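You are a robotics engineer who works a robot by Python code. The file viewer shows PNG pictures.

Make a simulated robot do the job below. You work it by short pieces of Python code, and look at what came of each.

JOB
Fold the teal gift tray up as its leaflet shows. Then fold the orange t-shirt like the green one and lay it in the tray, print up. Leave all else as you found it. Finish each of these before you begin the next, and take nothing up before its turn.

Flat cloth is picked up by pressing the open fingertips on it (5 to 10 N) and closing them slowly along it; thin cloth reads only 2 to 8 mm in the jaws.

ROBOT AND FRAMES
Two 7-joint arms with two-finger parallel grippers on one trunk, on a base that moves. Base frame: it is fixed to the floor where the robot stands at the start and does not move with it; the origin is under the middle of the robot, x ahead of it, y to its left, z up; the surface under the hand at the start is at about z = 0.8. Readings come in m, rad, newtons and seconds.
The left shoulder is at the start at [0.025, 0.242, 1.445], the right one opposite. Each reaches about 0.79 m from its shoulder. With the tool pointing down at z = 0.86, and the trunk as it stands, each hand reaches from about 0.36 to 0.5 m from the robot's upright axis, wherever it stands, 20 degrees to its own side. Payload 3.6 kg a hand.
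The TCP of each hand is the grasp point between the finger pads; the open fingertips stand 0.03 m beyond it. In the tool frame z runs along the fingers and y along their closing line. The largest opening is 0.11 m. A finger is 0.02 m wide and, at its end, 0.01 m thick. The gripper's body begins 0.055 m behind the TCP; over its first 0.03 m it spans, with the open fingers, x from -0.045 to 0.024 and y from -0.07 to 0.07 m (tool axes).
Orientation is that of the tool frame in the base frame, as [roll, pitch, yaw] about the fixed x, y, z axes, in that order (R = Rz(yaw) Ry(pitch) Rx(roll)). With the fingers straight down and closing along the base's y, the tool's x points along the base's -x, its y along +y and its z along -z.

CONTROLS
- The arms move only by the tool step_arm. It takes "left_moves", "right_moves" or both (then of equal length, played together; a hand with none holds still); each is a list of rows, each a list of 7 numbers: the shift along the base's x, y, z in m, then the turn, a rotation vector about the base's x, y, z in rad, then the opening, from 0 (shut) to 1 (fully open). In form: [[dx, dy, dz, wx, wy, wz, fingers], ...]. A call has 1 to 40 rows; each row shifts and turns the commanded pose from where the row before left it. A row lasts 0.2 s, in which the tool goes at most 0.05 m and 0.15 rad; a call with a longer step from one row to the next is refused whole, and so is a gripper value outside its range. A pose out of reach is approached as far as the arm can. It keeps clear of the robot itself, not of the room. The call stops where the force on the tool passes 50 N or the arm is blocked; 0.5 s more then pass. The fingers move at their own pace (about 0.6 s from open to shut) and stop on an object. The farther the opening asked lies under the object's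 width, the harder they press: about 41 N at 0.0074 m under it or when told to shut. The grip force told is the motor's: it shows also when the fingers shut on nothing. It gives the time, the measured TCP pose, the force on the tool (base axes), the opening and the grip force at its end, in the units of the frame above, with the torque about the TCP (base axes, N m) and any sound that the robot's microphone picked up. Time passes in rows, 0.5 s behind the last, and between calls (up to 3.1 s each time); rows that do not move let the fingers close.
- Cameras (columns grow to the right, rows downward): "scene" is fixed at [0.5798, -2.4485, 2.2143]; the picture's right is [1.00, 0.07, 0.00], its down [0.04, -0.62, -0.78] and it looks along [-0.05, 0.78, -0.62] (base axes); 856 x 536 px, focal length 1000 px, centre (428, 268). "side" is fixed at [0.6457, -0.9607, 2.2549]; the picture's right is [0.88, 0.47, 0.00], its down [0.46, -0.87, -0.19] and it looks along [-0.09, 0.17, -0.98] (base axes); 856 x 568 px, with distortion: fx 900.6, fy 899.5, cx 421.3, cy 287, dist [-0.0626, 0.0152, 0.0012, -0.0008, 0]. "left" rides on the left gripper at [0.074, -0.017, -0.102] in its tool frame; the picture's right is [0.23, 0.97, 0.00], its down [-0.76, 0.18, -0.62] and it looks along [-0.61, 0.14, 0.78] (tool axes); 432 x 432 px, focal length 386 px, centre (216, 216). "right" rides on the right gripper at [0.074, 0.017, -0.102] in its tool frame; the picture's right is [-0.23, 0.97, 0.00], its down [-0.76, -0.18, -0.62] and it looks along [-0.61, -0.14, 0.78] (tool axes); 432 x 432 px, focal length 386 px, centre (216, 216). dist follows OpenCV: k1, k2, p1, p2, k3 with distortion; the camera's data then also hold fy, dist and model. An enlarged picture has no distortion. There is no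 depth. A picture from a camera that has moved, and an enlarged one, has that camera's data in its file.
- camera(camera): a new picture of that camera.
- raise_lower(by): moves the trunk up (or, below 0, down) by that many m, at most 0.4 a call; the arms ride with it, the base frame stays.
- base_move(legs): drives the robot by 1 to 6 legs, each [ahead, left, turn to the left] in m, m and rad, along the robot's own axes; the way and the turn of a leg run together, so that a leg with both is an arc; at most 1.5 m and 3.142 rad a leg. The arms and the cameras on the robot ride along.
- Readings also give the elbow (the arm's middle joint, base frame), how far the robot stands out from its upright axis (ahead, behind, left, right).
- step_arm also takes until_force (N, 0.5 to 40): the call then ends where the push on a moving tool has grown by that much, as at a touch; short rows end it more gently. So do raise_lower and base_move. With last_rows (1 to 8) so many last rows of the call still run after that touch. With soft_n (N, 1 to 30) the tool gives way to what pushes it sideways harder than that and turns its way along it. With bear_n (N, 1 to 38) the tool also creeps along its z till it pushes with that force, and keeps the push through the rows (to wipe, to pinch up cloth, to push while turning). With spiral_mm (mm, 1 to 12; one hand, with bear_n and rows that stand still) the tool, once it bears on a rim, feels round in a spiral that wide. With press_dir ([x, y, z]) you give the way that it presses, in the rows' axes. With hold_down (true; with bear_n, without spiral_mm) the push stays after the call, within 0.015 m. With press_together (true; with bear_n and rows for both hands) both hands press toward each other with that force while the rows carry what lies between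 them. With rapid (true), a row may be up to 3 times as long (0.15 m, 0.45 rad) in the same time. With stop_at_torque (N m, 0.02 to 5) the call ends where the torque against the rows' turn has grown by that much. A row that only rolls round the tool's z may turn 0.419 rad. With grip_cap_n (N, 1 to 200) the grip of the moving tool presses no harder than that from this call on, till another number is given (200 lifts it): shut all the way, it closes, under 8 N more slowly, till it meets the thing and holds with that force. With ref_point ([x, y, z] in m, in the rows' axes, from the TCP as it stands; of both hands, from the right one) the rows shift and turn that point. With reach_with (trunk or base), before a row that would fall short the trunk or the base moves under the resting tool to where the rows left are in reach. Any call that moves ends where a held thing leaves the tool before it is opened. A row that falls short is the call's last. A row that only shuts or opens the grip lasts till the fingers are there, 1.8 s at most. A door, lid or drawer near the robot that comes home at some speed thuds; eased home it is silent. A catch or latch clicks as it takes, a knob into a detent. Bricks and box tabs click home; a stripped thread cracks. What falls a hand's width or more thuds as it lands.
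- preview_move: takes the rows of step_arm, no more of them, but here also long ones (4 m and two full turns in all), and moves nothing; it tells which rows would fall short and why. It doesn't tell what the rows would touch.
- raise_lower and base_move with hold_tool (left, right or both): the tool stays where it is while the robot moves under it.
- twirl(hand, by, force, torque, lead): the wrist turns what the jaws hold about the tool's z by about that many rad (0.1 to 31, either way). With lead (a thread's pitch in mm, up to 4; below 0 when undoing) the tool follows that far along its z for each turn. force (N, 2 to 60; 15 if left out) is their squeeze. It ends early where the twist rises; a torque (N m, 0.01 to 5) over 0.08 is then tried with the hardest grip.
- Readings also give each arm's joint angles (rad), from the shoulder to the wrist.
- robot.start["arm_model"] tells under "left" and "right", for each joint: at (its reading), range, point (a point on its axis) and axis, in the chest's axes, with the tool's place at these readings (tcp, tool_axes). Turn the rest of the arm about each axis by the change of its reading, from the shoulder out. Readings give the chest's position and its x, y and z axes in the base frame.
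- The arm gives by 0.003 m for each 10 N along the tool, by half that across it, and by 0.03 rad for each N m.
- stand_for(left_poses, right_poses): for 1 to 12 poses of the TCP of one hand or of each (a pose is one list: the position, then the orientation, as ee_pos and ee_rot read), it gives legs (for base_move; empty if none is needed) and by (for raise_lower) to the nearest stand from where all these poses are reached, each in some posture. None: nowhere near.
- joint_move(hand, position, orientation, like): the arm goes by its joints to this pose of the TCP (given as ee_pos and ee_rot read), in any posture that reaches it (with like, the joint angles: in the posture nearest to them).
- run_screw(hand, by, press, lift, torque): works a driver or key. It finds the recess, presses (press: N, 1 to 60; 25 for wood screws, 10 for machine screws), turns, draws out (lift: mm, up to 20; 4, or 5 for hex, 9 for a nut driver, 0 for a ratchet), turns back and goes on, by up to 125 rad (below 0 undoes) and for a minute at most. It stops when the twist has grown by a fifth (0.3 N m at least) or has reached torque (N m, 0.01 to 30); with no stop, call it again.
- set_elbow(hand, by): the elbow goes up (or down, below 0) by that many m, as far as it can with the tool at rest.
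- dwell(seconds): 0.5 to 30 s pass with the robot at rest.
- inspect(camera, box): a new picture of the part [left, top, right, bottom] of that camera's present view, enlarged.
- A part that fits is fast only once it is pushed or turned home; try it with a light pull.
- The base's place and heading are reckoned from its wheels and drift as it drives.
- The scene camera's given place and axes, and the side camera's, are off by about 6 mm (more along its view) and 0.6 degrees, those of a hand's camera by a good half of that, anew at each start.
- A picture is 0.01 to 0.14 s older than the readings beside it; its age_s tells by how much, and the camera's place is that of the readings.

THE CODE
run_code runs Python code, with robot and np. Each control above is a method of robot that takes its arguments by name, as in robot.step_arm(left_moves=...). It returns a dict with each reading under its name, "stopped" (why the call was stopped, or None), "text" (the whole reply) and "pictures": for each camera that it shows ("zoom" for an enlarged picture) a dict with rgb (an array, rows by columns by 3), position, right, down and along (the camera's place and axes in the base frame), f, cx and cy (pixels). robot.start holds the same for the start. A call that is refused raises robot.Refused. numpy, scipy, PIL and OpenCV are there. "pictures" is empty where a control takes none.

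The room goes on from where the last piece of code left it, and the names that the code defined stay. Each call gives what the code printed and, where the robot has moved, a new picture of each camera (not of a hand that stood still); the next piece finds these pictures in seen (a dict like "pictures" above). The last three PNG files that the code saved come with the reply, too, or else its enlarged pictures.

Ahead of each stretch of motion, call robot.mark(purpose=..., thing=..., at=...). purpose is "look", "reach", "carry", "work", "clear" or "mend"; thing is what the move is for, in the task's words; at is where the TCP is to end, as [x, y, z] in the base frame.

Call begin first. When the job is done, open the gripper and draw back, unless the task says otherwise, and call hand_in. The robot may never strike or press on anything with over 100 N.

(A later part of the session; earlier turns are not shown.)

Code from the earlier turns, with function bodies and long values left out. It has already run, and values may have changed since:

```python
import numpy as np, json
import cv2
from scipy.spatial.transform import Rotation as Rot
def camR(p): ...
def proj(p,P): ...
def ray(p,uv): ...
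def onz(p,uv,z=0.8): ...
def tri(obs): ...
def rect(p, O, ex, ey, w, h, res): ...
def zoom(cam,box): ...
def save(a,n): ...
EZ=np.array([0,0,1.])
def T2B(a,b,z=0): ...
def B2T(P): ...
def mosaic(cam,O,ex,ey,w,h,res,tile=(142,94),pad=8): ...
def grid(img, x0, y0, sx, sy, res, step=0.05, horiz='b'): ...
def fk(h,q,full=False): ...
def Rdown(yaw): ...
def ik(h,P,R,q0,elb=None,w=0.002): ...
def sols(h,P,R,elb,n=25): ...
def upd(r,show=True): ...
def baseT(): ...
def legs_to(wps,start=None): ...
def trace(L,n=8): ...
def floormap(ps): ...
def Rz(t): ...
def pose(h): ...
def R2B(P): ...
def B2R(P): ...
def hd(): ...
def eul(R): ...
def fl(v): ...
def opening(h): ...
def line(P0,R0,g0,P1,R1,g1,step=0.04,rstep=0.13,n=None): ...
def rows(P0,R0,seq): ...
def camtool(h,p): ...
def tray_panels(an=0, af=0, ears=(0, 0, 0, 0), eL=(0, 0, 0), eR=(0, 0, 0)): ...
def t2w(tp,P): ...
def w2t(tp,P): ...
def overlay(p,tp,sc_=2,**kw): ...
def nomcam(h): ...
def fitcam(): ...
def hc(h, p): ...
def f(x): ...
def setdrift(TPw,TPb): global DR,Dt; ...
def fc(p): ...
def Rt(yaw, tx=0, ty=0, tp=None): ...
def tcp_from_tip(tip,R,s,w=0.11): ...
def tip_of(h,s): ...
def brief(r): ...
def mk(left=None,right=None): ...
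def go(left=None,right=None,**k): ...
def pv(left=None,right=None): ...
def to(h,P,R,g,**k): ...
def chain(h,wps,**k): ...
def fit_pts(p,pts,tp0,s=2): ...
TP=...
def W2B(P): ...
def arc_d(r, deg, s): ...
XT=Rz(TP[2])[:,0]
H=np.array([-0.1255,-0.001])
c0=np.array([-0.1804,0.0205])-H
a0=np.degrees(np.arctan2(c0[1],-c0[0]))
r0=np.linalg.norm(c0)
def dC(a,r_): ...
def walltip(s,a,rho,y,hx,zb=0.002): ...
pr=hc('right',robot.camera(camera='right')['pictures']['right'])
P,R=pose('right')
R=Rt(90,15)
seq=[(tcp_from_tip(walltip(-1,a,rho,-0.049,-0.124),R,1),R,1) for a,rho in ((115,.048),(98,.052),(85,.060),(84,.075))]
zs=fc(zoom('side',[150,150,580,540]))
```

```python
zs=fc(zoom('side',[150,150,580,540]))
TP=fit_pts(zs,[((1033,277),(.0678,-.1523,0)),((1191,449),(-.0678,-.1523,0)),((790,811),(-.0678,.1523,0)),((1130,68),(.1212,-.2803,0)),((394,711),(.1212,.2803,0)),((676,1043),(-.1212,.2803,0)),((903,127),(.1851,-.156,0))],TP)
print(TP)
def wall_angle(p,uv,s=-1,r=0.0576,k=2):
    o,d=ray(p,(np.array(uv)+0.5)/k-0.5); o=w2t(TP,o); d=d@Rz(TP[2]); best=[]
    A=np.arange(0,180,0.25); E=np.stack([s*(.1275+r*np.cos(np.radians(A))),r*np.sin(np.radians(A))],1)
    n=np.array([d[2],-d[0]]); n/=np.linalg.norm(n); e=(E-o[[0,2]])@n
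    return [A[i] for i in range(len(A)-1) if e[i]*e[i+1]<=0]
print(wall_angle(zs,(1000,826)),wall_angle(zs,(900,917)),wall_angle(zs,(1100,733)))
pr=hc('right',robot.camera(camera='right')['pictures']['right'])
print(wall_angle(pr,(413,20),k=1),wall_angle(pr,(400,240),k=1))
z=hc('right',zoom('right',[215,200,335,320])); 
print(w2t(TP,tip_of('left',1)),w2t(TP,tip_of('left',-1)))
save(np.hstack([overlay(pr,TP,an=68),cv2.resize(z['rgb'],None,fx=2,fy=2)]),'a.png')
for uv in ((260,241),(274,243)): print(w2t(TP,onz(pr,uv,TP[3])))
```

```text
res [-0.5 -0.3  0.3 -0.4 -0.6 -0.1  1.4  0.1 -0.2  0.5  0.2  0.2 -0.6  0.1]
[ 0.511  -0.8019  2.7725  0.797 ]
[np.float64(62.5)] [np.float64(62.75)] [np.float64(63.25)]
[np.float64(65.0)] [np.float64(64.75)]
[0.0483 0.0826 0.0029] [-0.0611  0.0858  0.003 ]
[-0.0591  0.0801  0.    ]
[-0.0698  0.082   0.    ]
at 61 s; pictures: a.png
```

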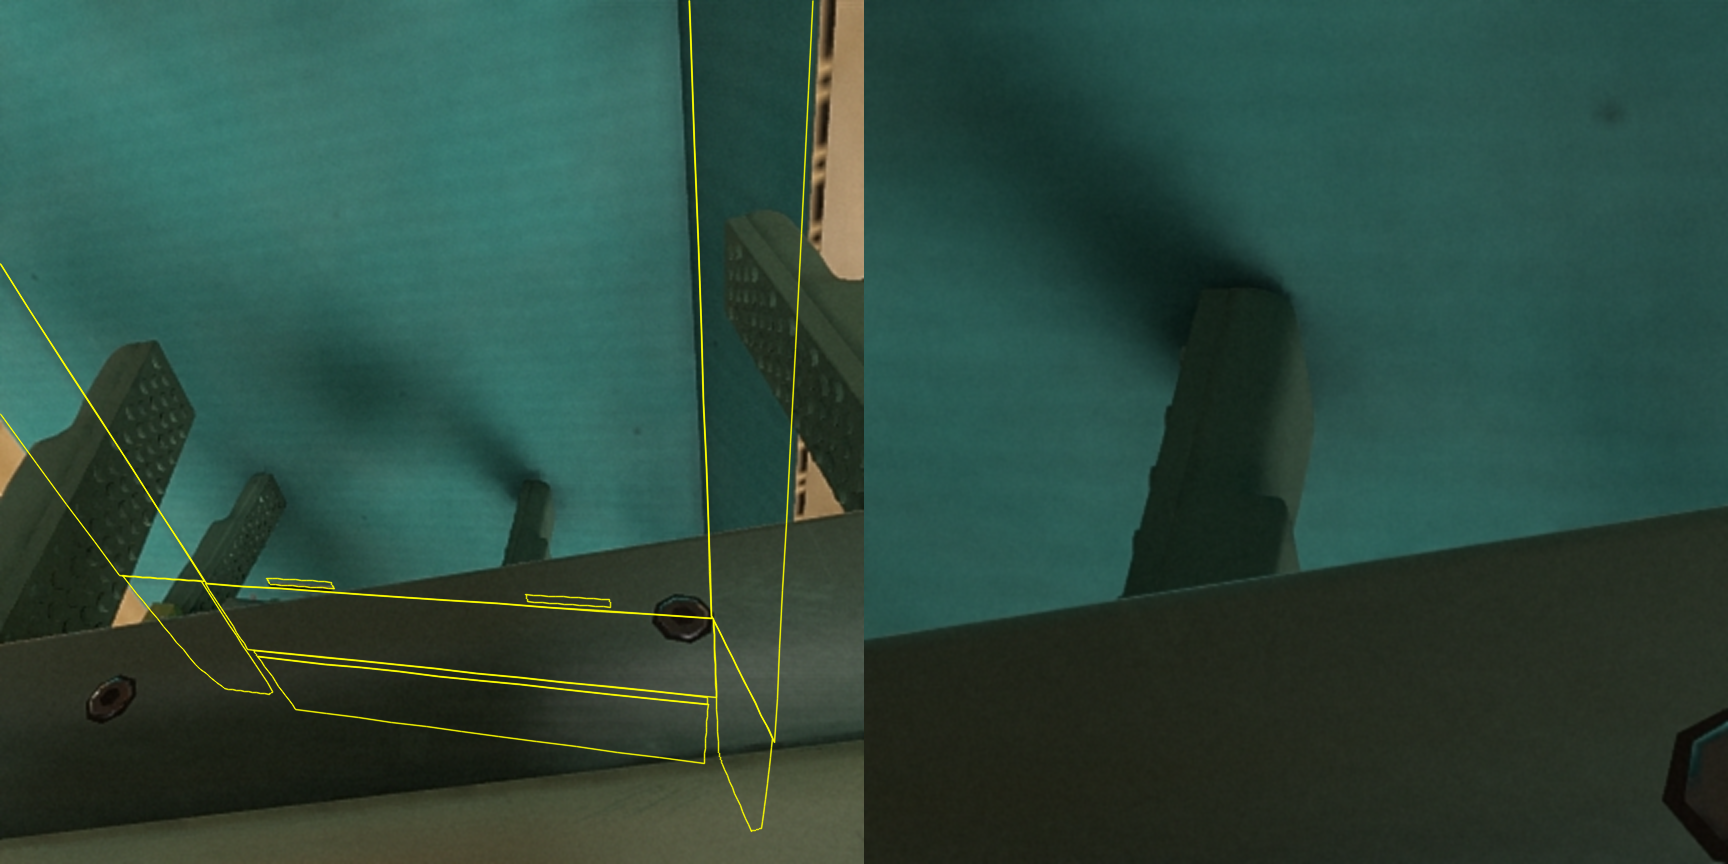

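```python
R=Rt(90,15); HX=-0.1265
def wt(a,rho,y=-0.05): return (tcp_from_tip(walltip(-1,a,rho,y,HX),R,1),R,1)
seq=[(tcp_from_tip(t2w(TP,p),R,1),R,1) for p in ([-0.160,-0.05,0.068],[-0.166,-0.05,0.052])]
seq+=[wt(a,rho) for a,rho in ((58,.050),(75,.048),(95,.047),(115,.047),(133,.047),(148,.047),(159,.047))]
robot.mark(purpose='work',thing='teal gift tray near long wall',at=fl(seq[-1][0]))
r=go(right=seq+[seq[-1]]*3); print(w2t(TP,tip_of('right',1)))
zs=fc(zoom('side',[150,150,580,540])); save(overlay(zs,TP,an=160),'a.png')
pr=hc('right',robot.camera(camera='right')['pictures']['right']); save(overlay(pr,TP,an=160),'b.png')
```

```text
t 63.4 stopped: None
  left tcp(tray) [-0.0063  0.0842  0.033 ] F [ 6.1 -0.1 28.9] T [0.15 0.43 0.32] w 0.1095 gf 0.1
  right tcp(tray) [-0.0427 -0.0492  0.071 ] F [-10.9  -2.9  16.7] T [-0.05  1.21  0.08] w 0.1101 gf 0.3
  > left_mean force: [-6.45, 2.35, 28.0]
  > left_still pressing with: 28
  > right_mean force: [12.32, -1.92, 18.75]
  > right joints allow a turn about the tool's z of: [2.443, -3.491]
[-0.0898 -0.0495  0.0296]
at 65 s; pictures: scene, right, side, a.png, b.png
```

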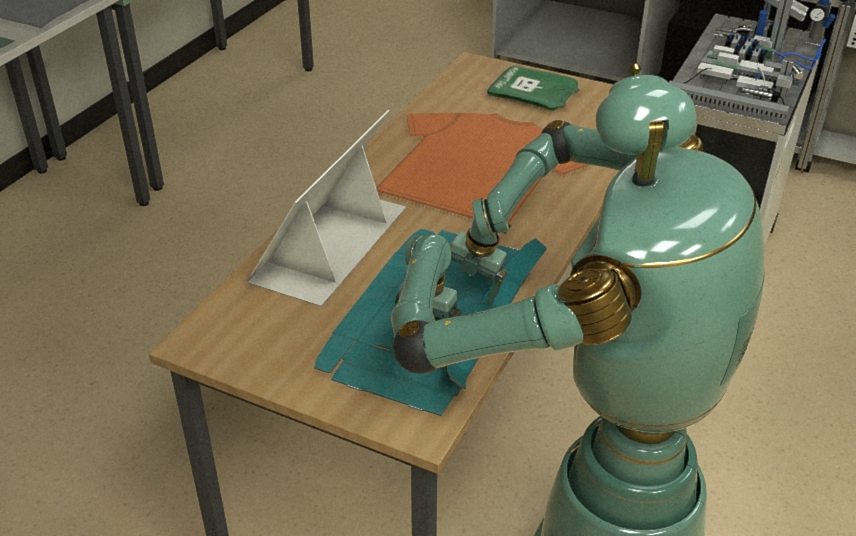

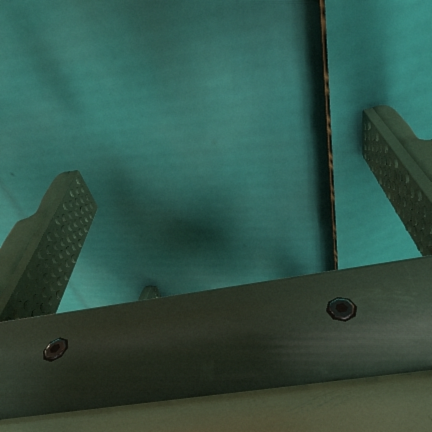

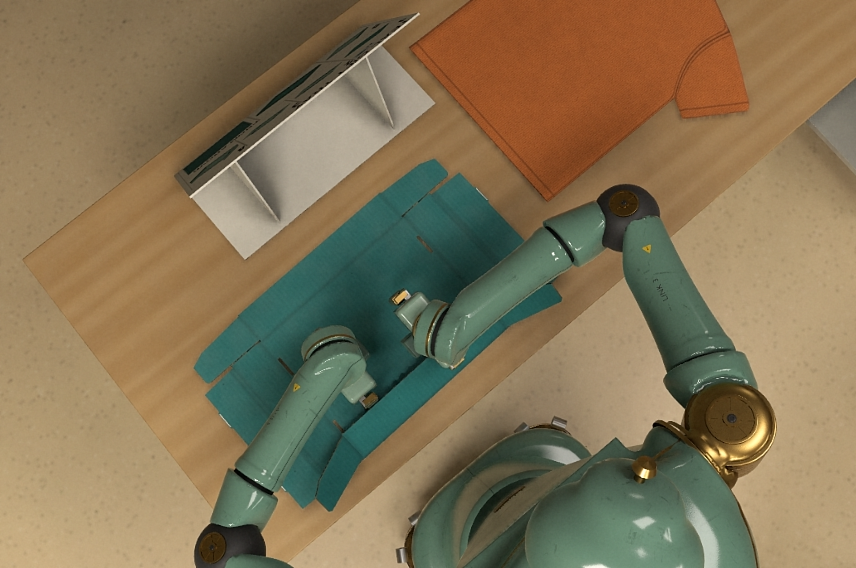

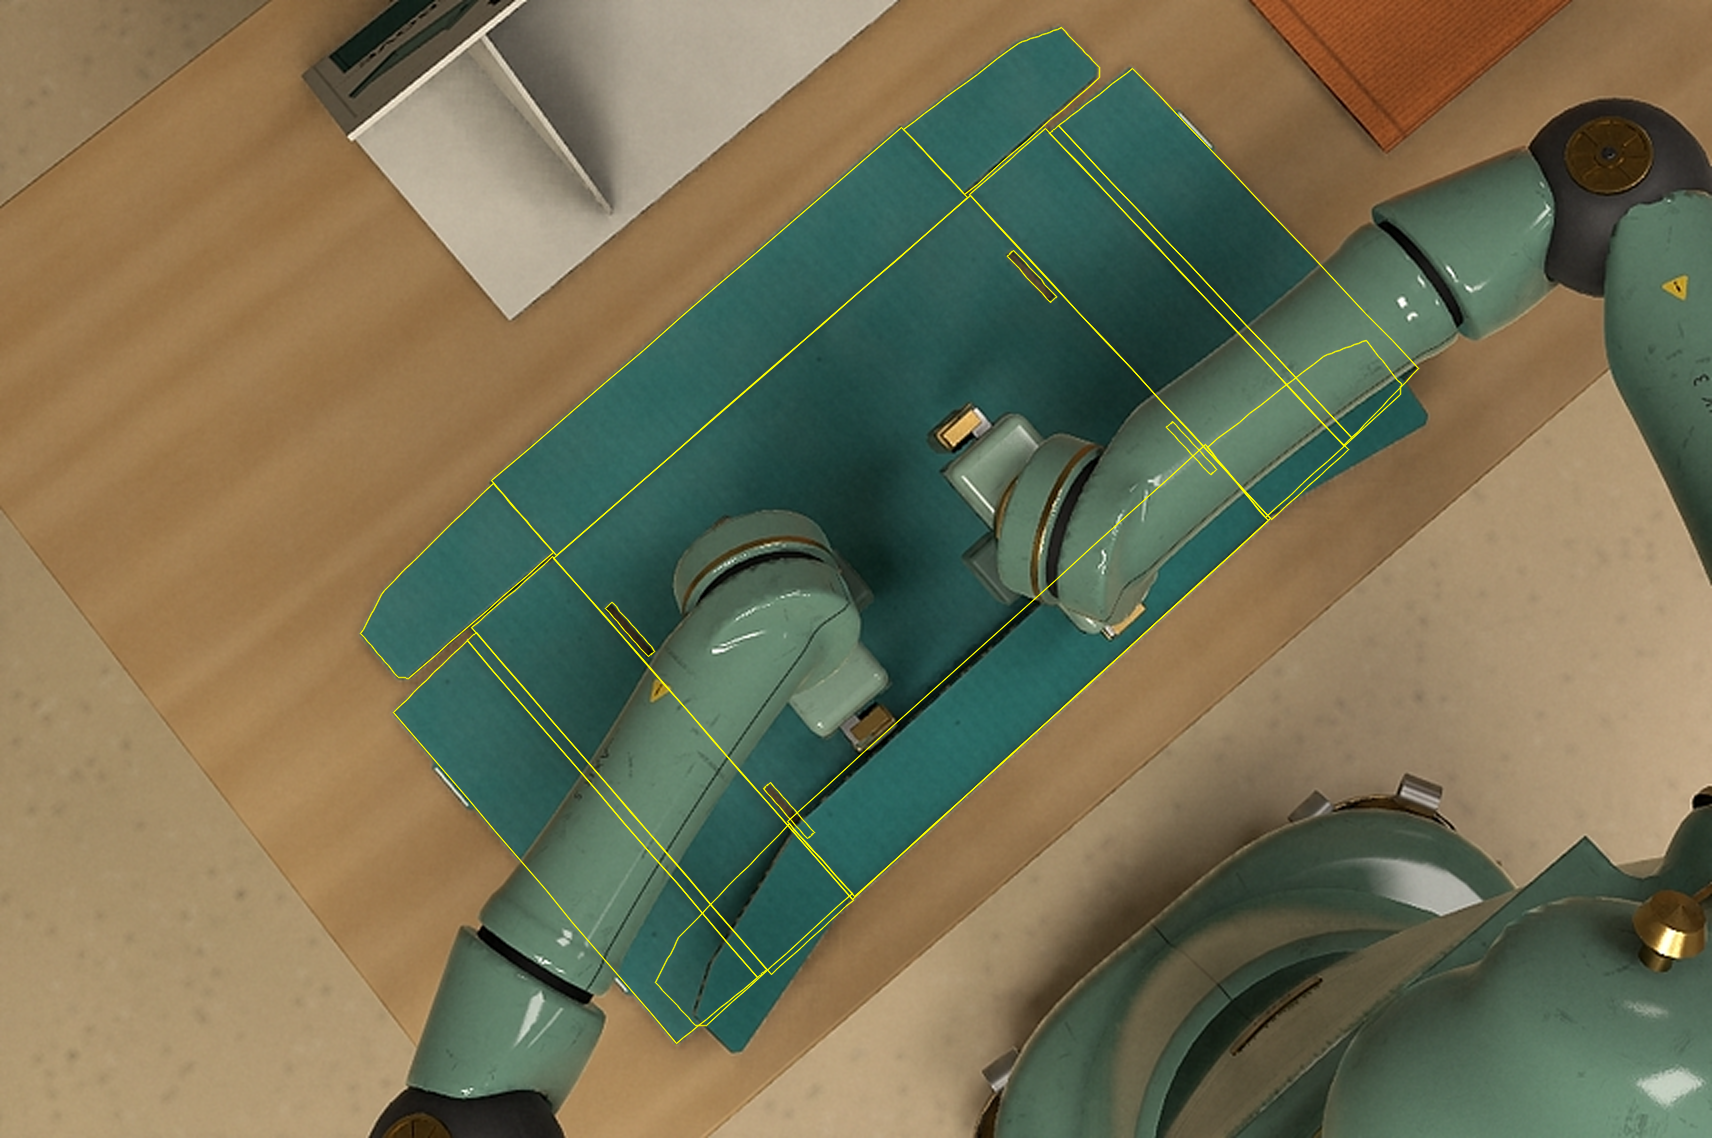

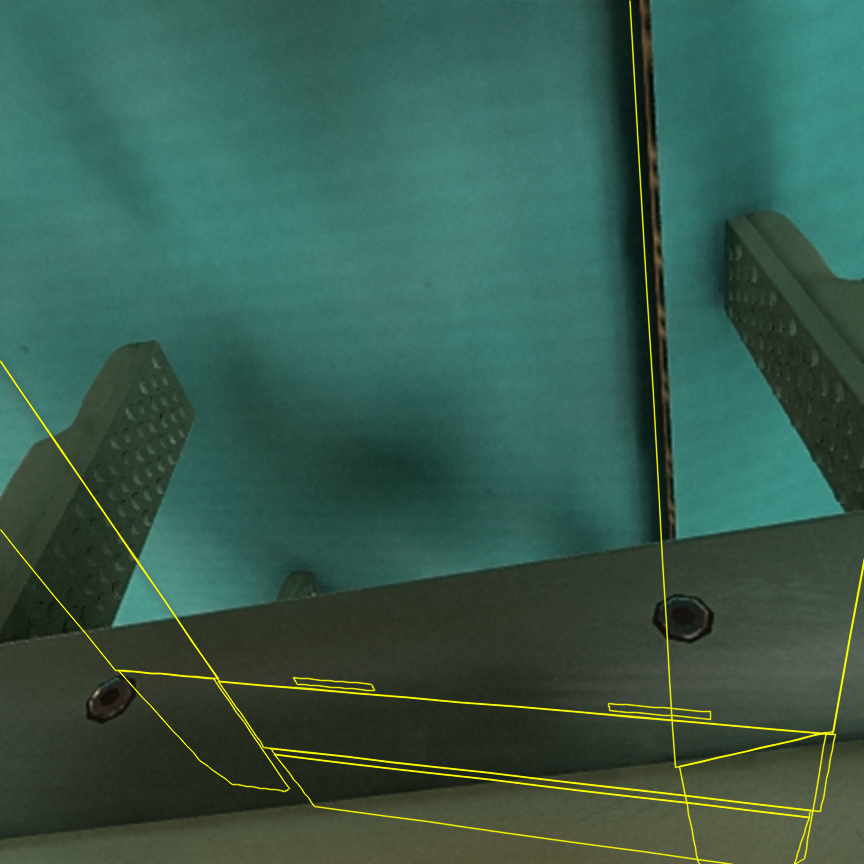

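```python
seq=[wt(a,rho) for a,rho in ((140,.047),(125,.047),(108,.047),(92,.048),(78,.05),(68,.056))]+[(tcp_from_tip(t2w(TP,[-0.150,-0.05,0.072]),R,1),R,1)]
robot.mark(purpose='clear',thing='teal gift tray near long wall',at=fl(seq[-1][0]))
r=go(right=seq)
zs=fc(zoom('side',[150,150,580,540])); save(overlay(zs,TP,an=75),'a.png')
pr=hc('right',robot.camera(camera='right')['pictures']['right']); save(overlay(pr,TP,an=75),'b.png')
```

```text
t 67.2 stopped: None
  left tcp(tray) [-0.0063  0.0842  0.033 ] F [ 2.6  0.6 27.9] T [0.15 0.39 0.33] w 0.1095 gf 0.1
  right tcp(tray) [-0.0988 -0.0501  0.1082] F [ 0.  -0.1  0.3] T [0.02 0.02 0.  ] w 0.1101 gf 0.1
  > left_still pressing with: 28
  > right joints allow a turn about the tool's z of: [2.094, -3.84]
at 67 s; pictures: scene, right, side, a.png, b.png
```

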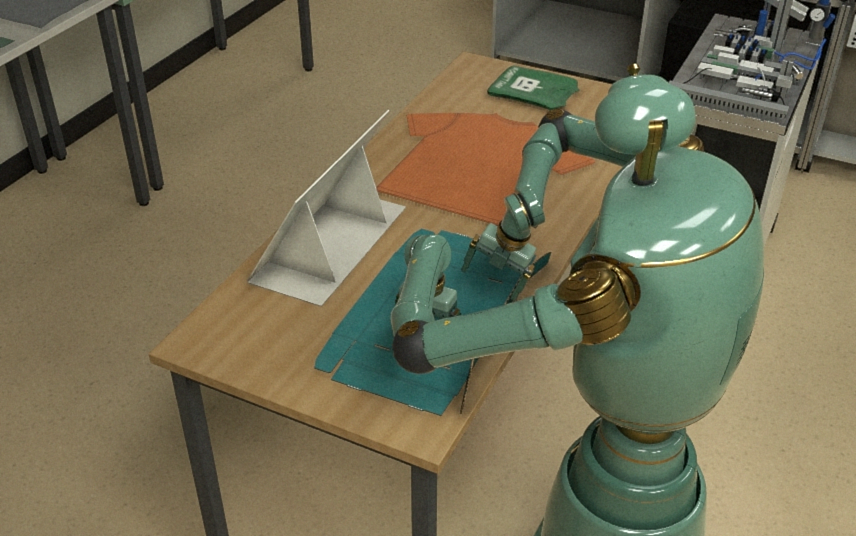

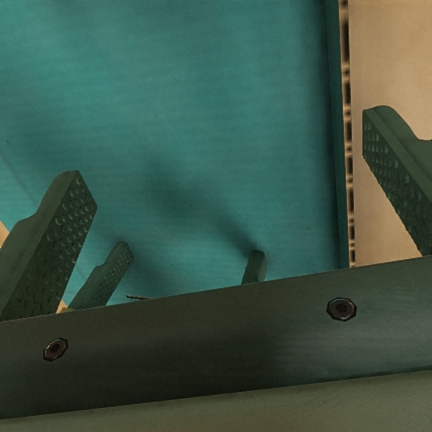

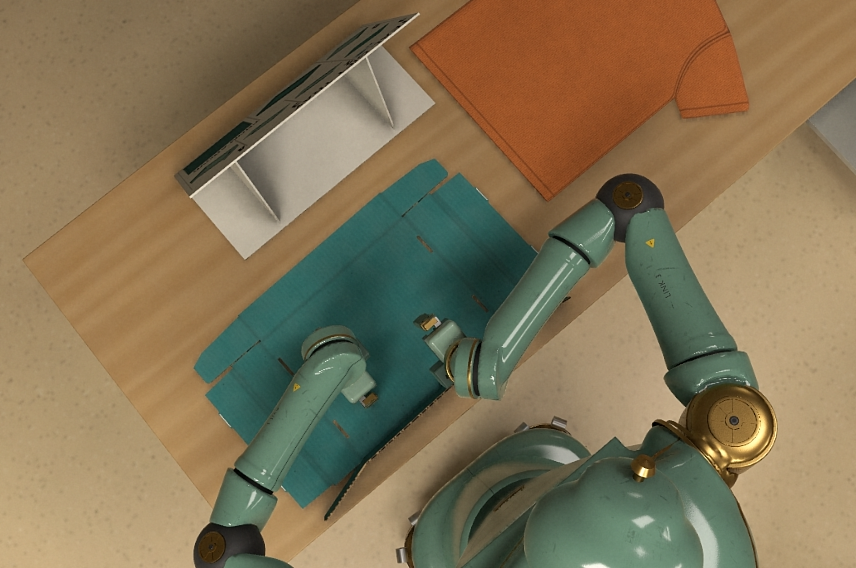

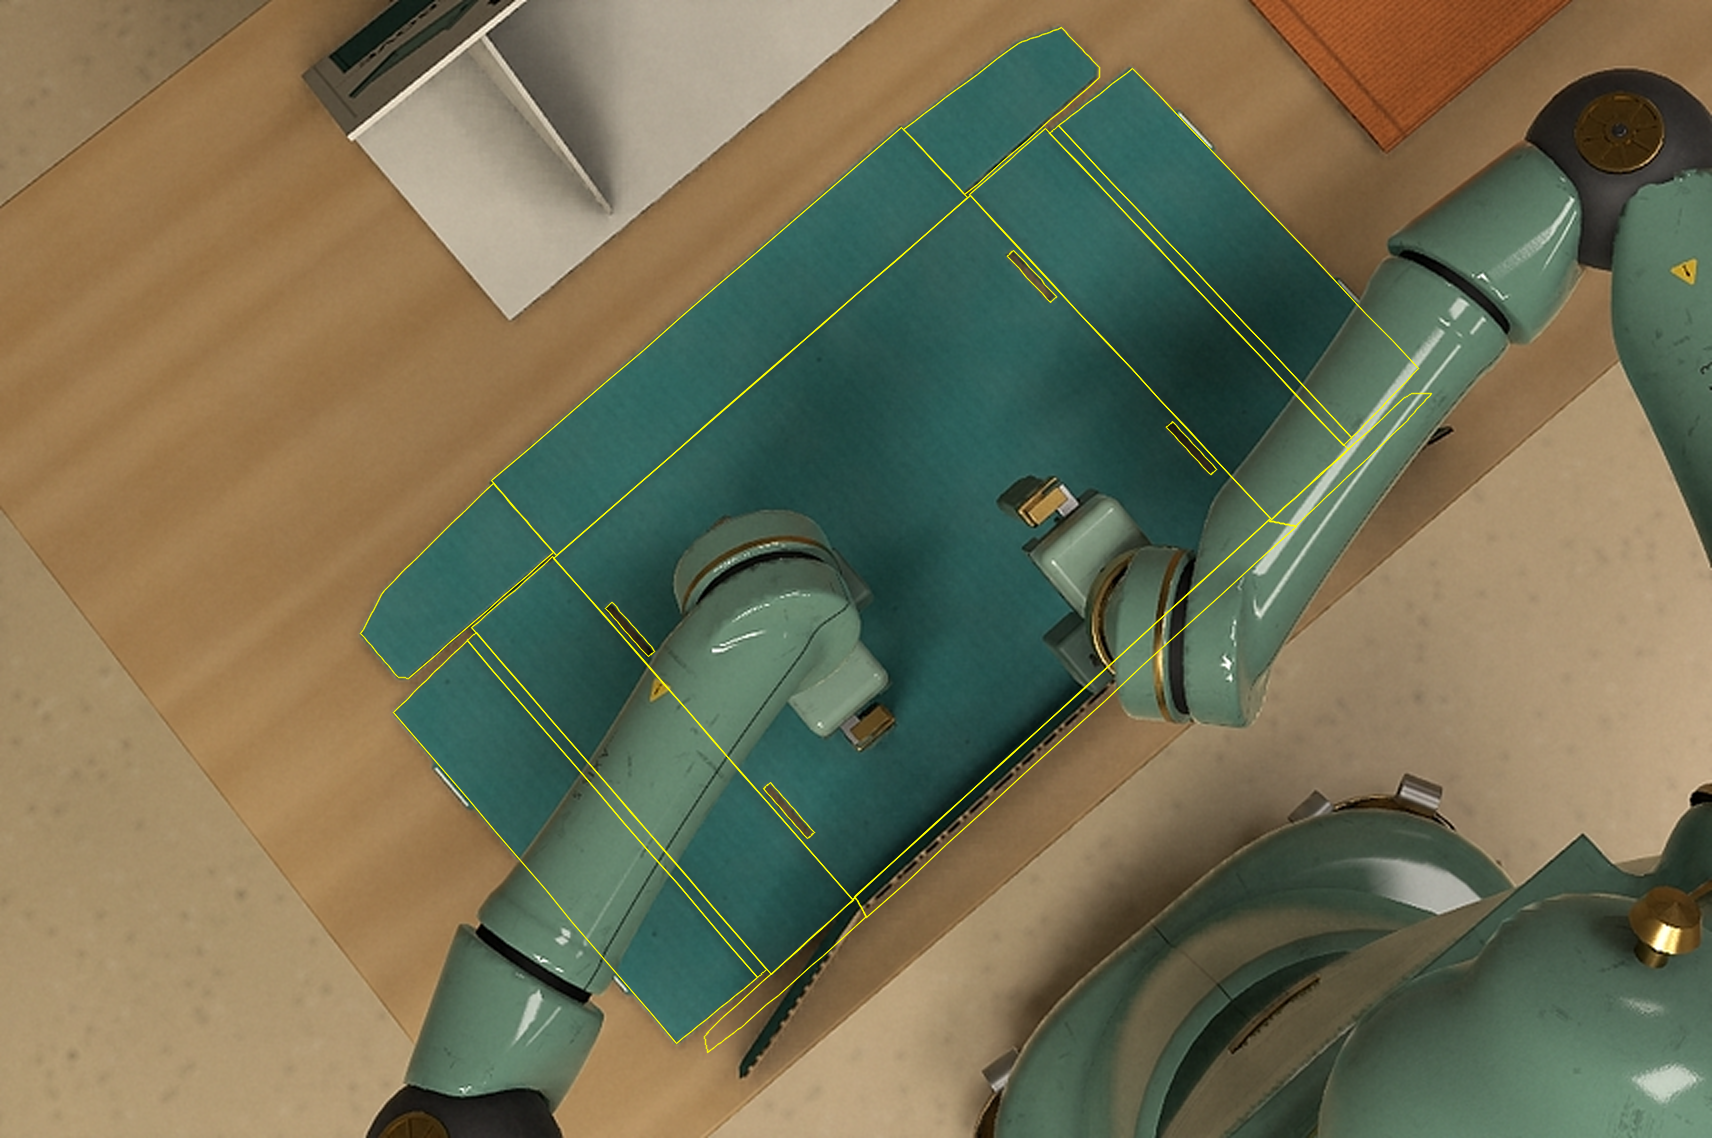

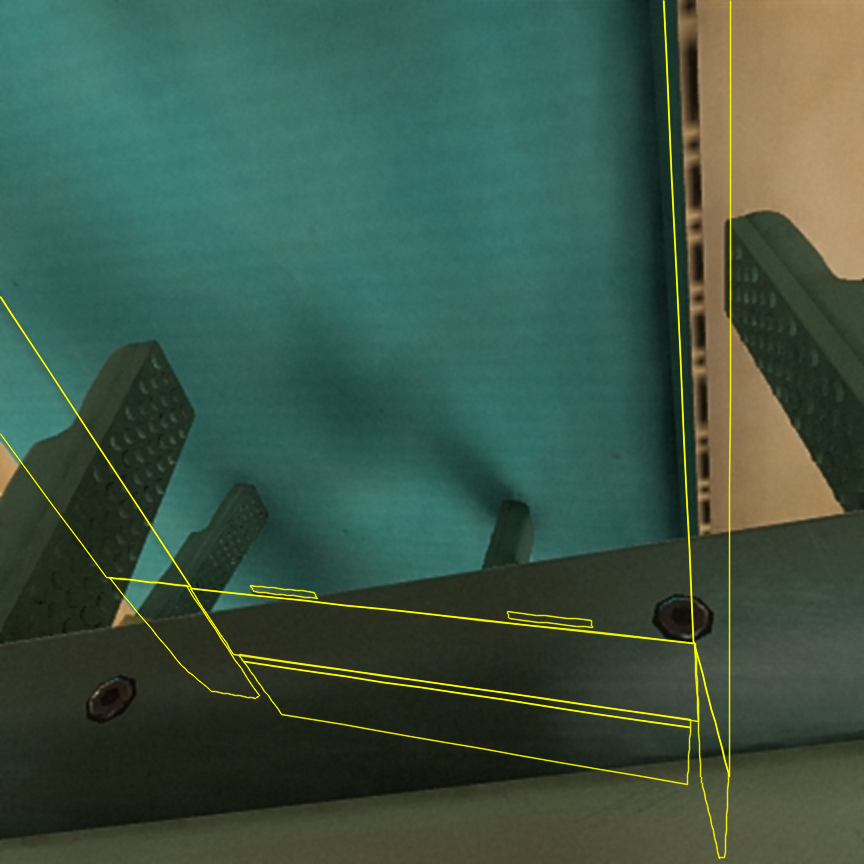

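```python
Rf=Rt(90,-1.7)
A=tcp_from_tip(t2w(TP,[0.192,-0.045,0.009]),Rf,-1)
P,R=pose('right')
seq=chain('right',[(t2w(TP,[-0.03,-0.05,0.108]),Rt(90,9),1),(t2w(TP,[0.09,-0.047,0.075]),Rt(90,1),1),(A,Rf,1)],step=0.035)
pv(right=seq)
print(B2R(A))
robot.mark(purpose='reach',thing='teal gift tray far long wall',at=fl(A))
r=go(right=seq)
print(w2t(TP,tip_of('right',-1)),w2t(TP,tip_of('right',1)))
pr=hc('right',robot.camera(camera='right')['pictures']['right']); save(overlay(pr,TP,an=81),'b.png')
```

```text
every row is in reach
[ 0.6107 -0.0525  0.8377]
t 69.3 stopped: None
  left tcp(tray) [-0.0064  0.0842  0.033 ] F [ 2.3  1.5 28.2] T [0.16 0.36 0.32] w 0.1095 gf 0.1
  right tcp(tray) [ 0.1379 -0.0452  0.0411] F [0.1 0.1 0.2] T [-0.03  0.01  0.  ] w 0.1101 gf 0.0
  > left_still pressing with: 28
  > right joints allow a turn about the tool's z of: [3.491, -2.443]
[ 0.1918 -0.0449  0.009 ] [ 0.0818 -0.0452  0.0132]
at 69 s; pictures: scene, right, side, b.png
```

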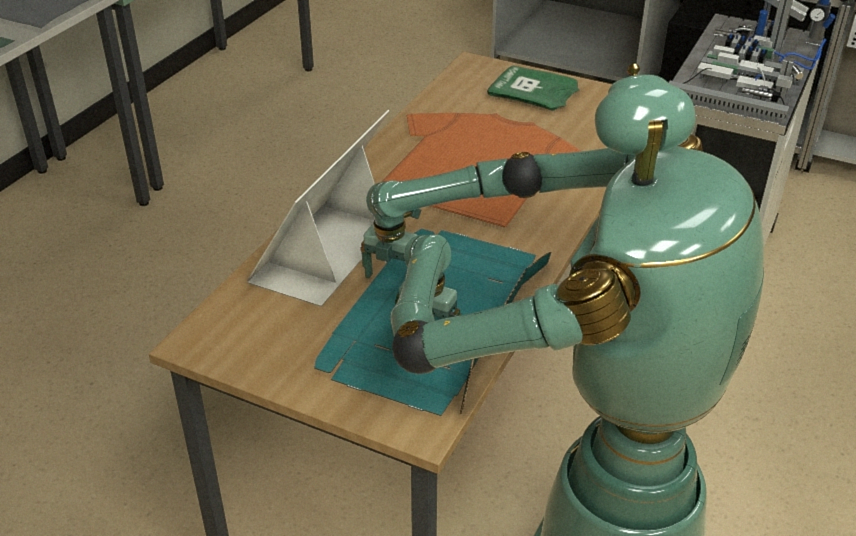

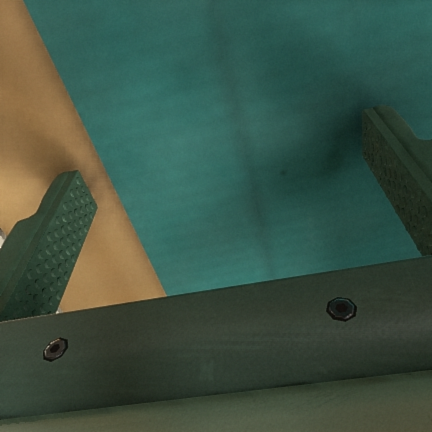

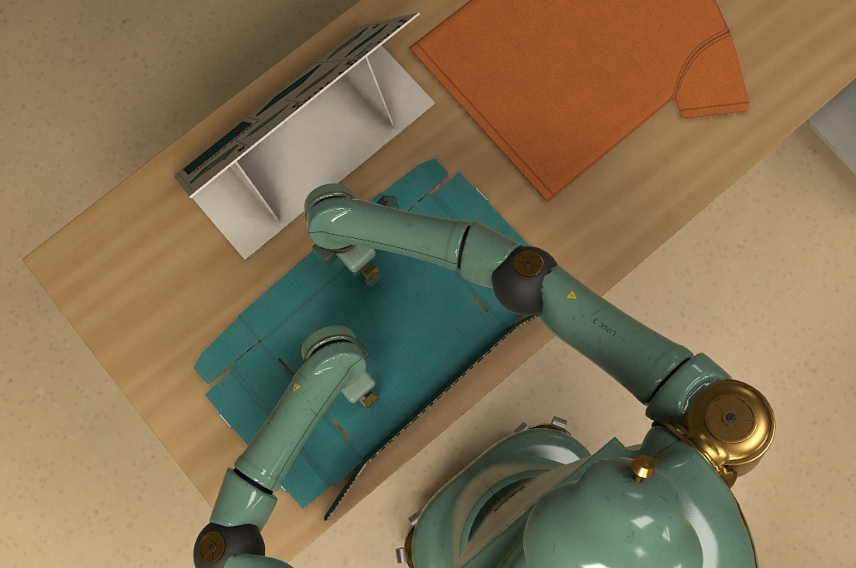

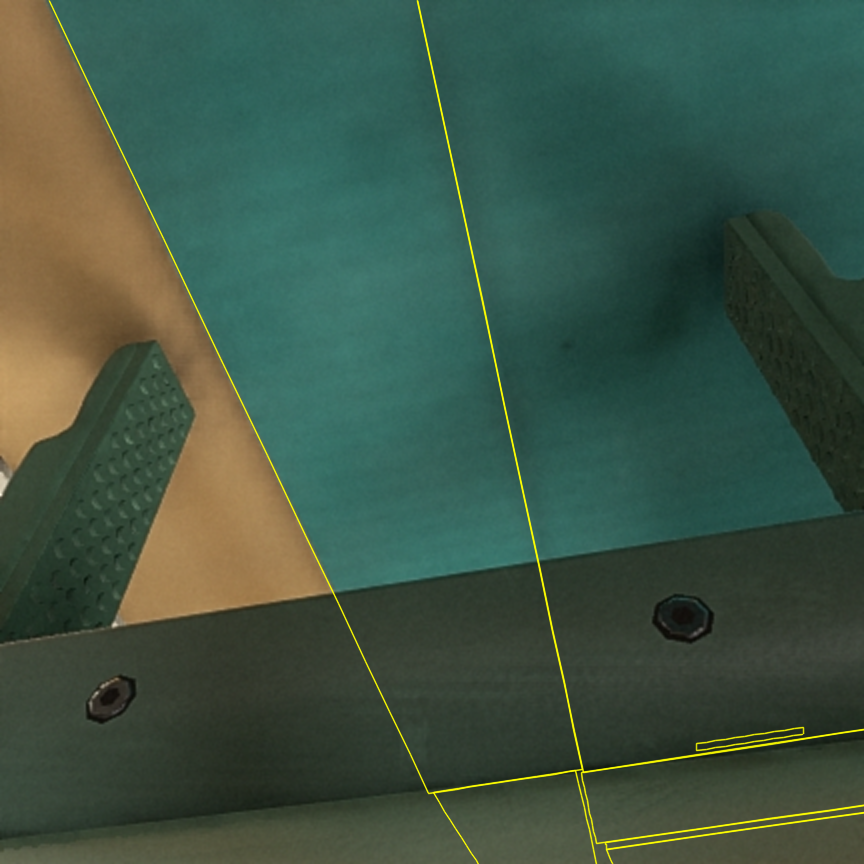

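```python
XT=Rz(TP[2])[:,0]; YT=Rz(TP[2])[:,1]
Rf=Rt(90,-1.5)
A=tcp_from_tip(t2w(TP,[0.1885,-0.045,-0.006]),Rf,-1)
r=go(right=to('right',A,Rf,1,n=8),until_force=3)
print(w2t(TP,tip_of('right',-1)),w2t(TP,tip_of('right',1)))
```

```text
t 71.0 stopped: stopped in row 6 (right hand): the force on the tool changed by as much as was asked; the commanded pose now lies on the row's line, as far along as the tool got
  left tcp(tray) [-0.0064  0.0842  0.033 ] F [ 2.4  0.6 28.1] T [0.17 0.4  0.32] w 0.1095 gf 0.1
  right tcp(tray) [ 0.1363 -0.0446  0.0335] F [-0.1  0.2  0.3] T [-0.02  0.02 -0.01] w 0.1101 gf 0.1
  > left_still pressing with: 28
  > right joints allow a turn about the tool's z of: [3.491, -2.443]
  > stopped in row 6 (right hand): the force on the tool changed by as much as was asked; the commanded pose now lies on the row's line, as far along as the tool got
[ 0.1906 -0.0451  0.0021] [ 0.0806 -0.0445  0.0048]
at 71 s; pictures: scene, right, side
```

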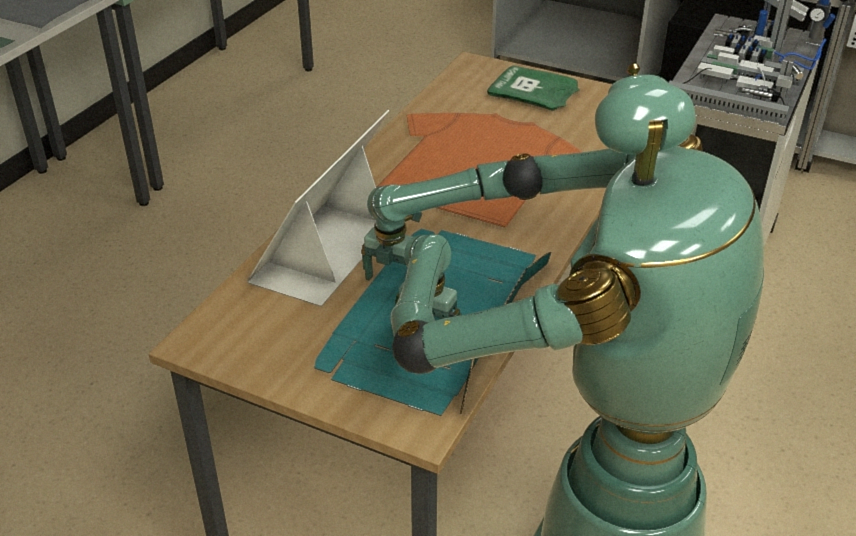

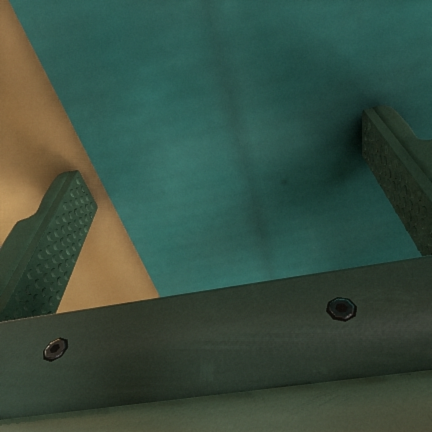

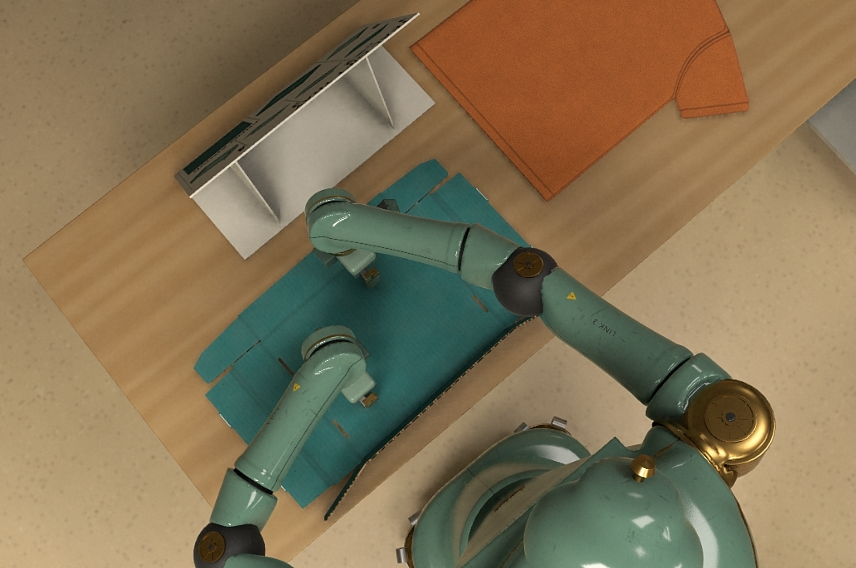

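```python
Rf=Rt(90,-1.9)
robot.mark(purpose='work',thing='teal gift tray far long wall',at=fl(tcp_from_tip(t2w(TP,[0.178,-0.045,0.028]),Rf,-1)))
seq=[(tcp_from_tip(t2w(TP,p),Rf,-1),Rf,1) for p in ([0.188,-0.045,0.0007],[0.1855,-0.045,-0.0002],[0.1835,-0.045,-0.0006])]
r=go(right=seq)
print(w2t(TP,tip_of('right',-1)),w2t(TP,tip_of('right',1)))
z=zoom('right',[40,140,140,240]); save(cv2.resize((255*(z['rgb']/255.)**0.7).astype(np.uint8),None,fx=2,fy=2),'a.png')
```

```text
t 72.0 stopped: None
  left tcp(tray) [-0.0064  0.0842  0.033 ] F [ 2.9  0.2 28.4] T [0.18 0.42 0.3 ] w 0.1095 gf 0.0
  right tcp(tray) [ 0.131  -0.0452  0.0337] F [ 2.9 -0.1  6.1] T [-0.02 -0.31  0.04] w 0.1101 gf 0.0
  > left_still pressing with: 28
  > right joints allow a turn about the tool's z of: [3.491, -2.443]
[ 0.1852 -0.045   0.0022] [ 0.0752 -0.0452  0.0051]
at 72 s; pictures: scene, right, side, a.png
```

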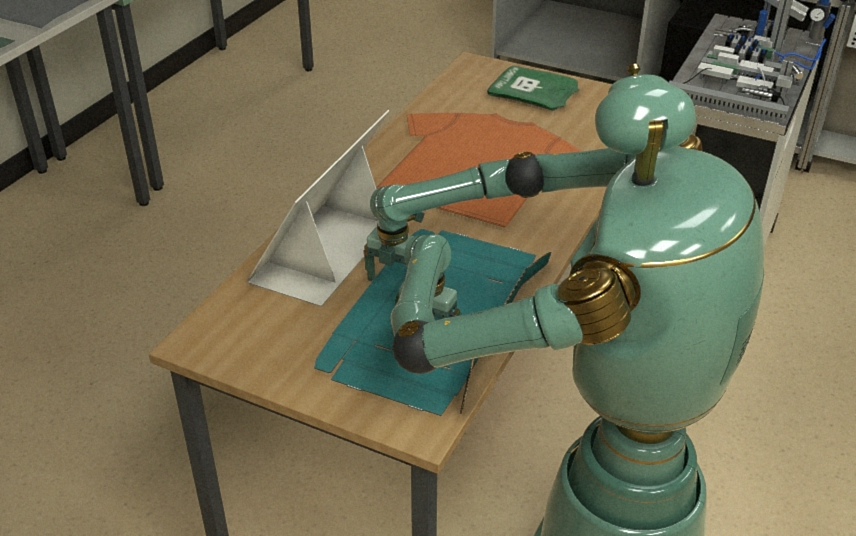

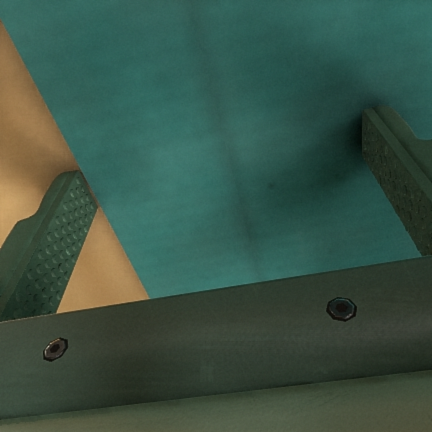

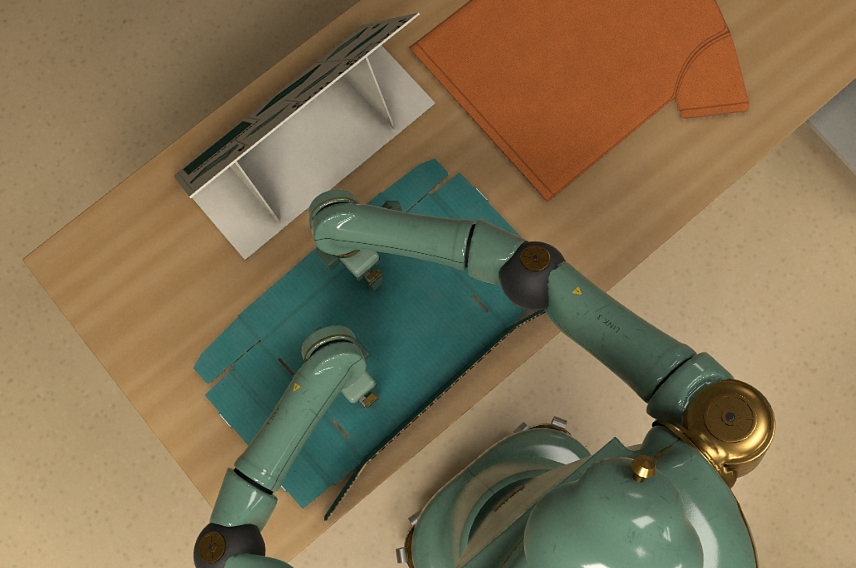

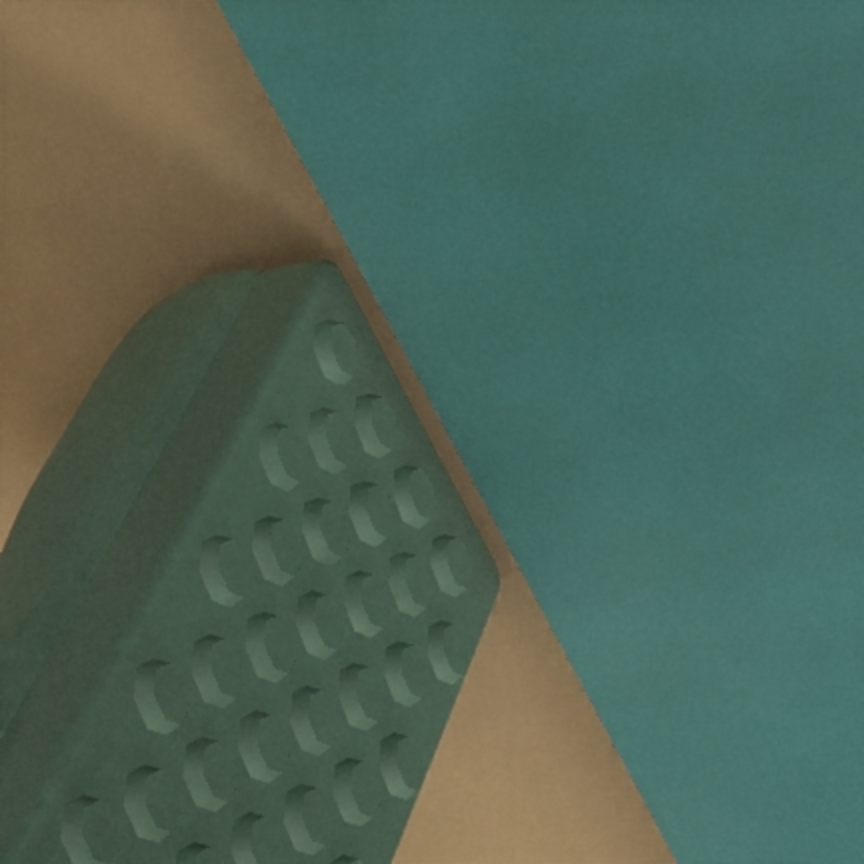

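```python
P,R=pose('right'); tip=tip_of('right',-1)
R1=Rot.from_rotvec(YT*np.radians(1.1)).as_matrix()@R
P1=tcp_from_tip(tip-XT*0.002+EZ*0.0004,R1,-1)
r=go(right=[(P1,R1,1)]*5,bear_n=12,press_dir=fl(-XT))
print(w2t(TP,tip_of('right',-1)),w2t(TP,tip_of('right',1)))
z=zoom('right',[40,140,140,240]); save(cv2.resize((255*(z['rgb']/255.)**0.7).astype(np.uint8),None,fx=2,fy=2),'a.png')
```

```text
t 73.2 stopped: None
  left tcp(tray) [-0.0066  0.0841  0.033 ] F [ 0.   1.3 29.5] T [0.17 0.36 0.24] w 0.1095 gf 0.0
  right tcp(tray) [ 0.129  -0.0455  0.0341] F [11. -0.  3.] T [-0.03 -0.5   0.02] w 0.1101 gf 0.4
  > left_mean force: [-0.81, -0.39, 29.31]
  > left_still pressing with: 28
  > right_mean force: [-9.2, 2.81, 2.89]
  > right joints allow a turn about the tool's z of: [3.491, -2.618]
[ 0.1829 -0.0452  0.0021] [ 0.0729 -0.0455  0.006 ]
at 73 s; pictures: scene, side, a.png
```

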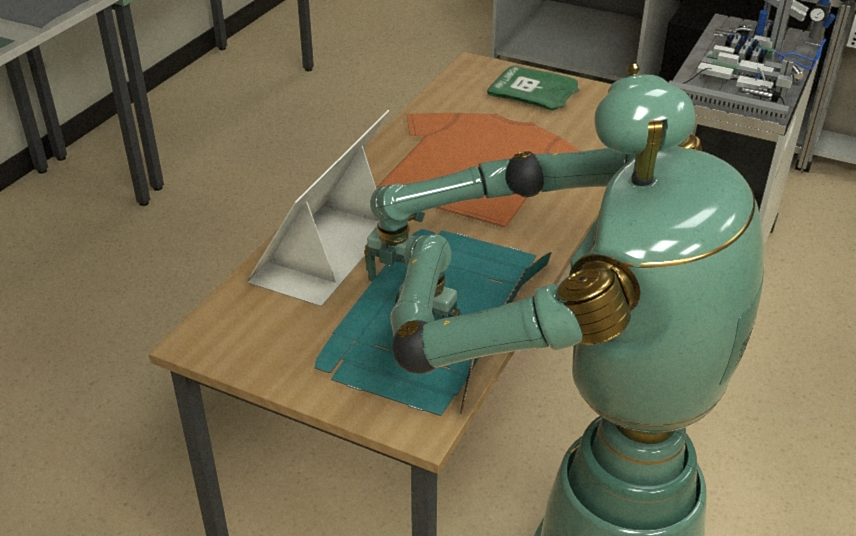

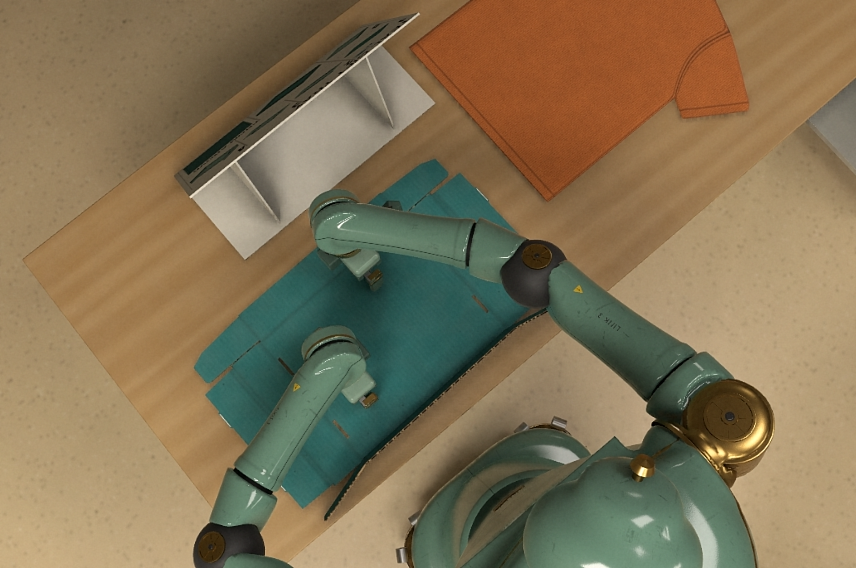

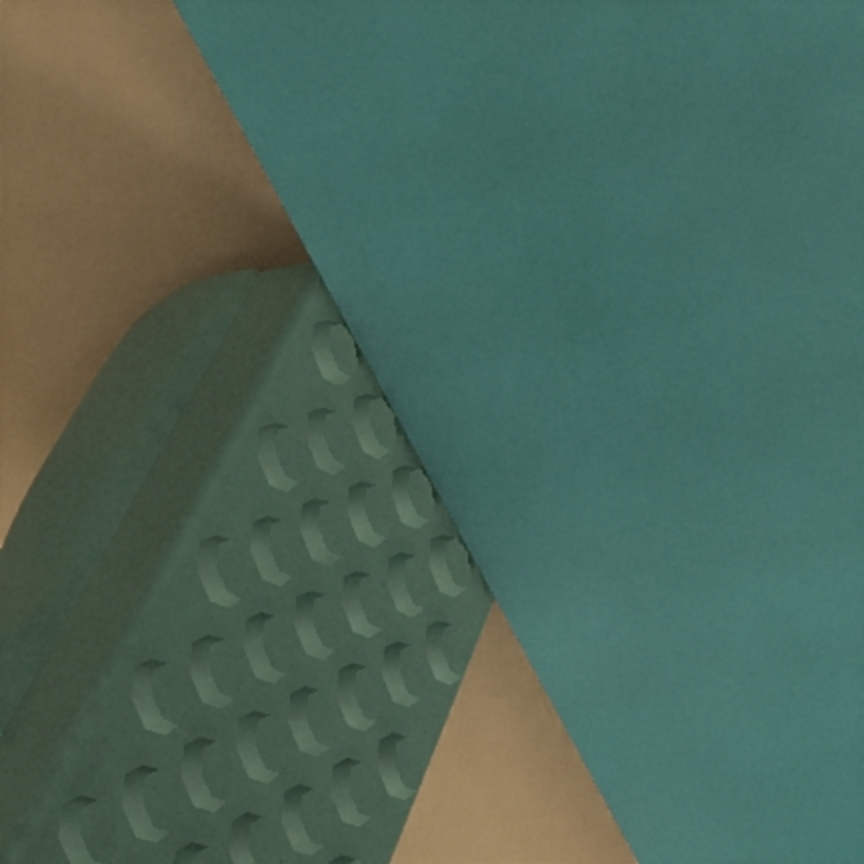

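```python
P,R=pose('right')
seq=[]
for zc in (2,4.5,7.5,11,14.5,18,22,26,30):
    za=max(zc-2.5,0)/1000; dx=0.0576-np.sqrt(0.0576**2-za**2)
    seq.append((P-XT*dx+EZ*zc/1000,R,1))
r=go(right=seq,bear_n=12,press_dir=fl(-XT))
print(w2t(TP,tip_of('right',-1)),w2t(TP,tip_of('right',1)))
z=zoom('right',[40,140,140,240]); save(cv2.resize((255*(z['rgb']/255.)**0.7).astype(np.uint8),None,fx=2,fy=2),'a.png')
pr=hc('right',robot.camera(camera='right')['pictures']['right']); save(overlay(pr,TP,an=81,af=28),'b.png')
```

```text
t 75.4 stopped: None
  left tcp(tray) [-0.0081  0.0843  0.0329] F [-3.2  2.  28.8] T [ 0.17  0.33 -0.01] w 0.1098 gf 0.1
  right tcp(tray) [ 0.1102 -0.0449  0.0628] F [0.2 0.2 0.1] T [-0.01  0.04 -0.02] w 0.1101 gf 0.1
  > left_still pressing with: 28
  > right joints allow a turn about the tool's z of: [3.316, -2.793]
[ 0.1637 -0.0445  0.0301] [ 0.0537 -0.0448  0.0355]
at 75 s; pictures: scene, right, side, a.png, b.png
```

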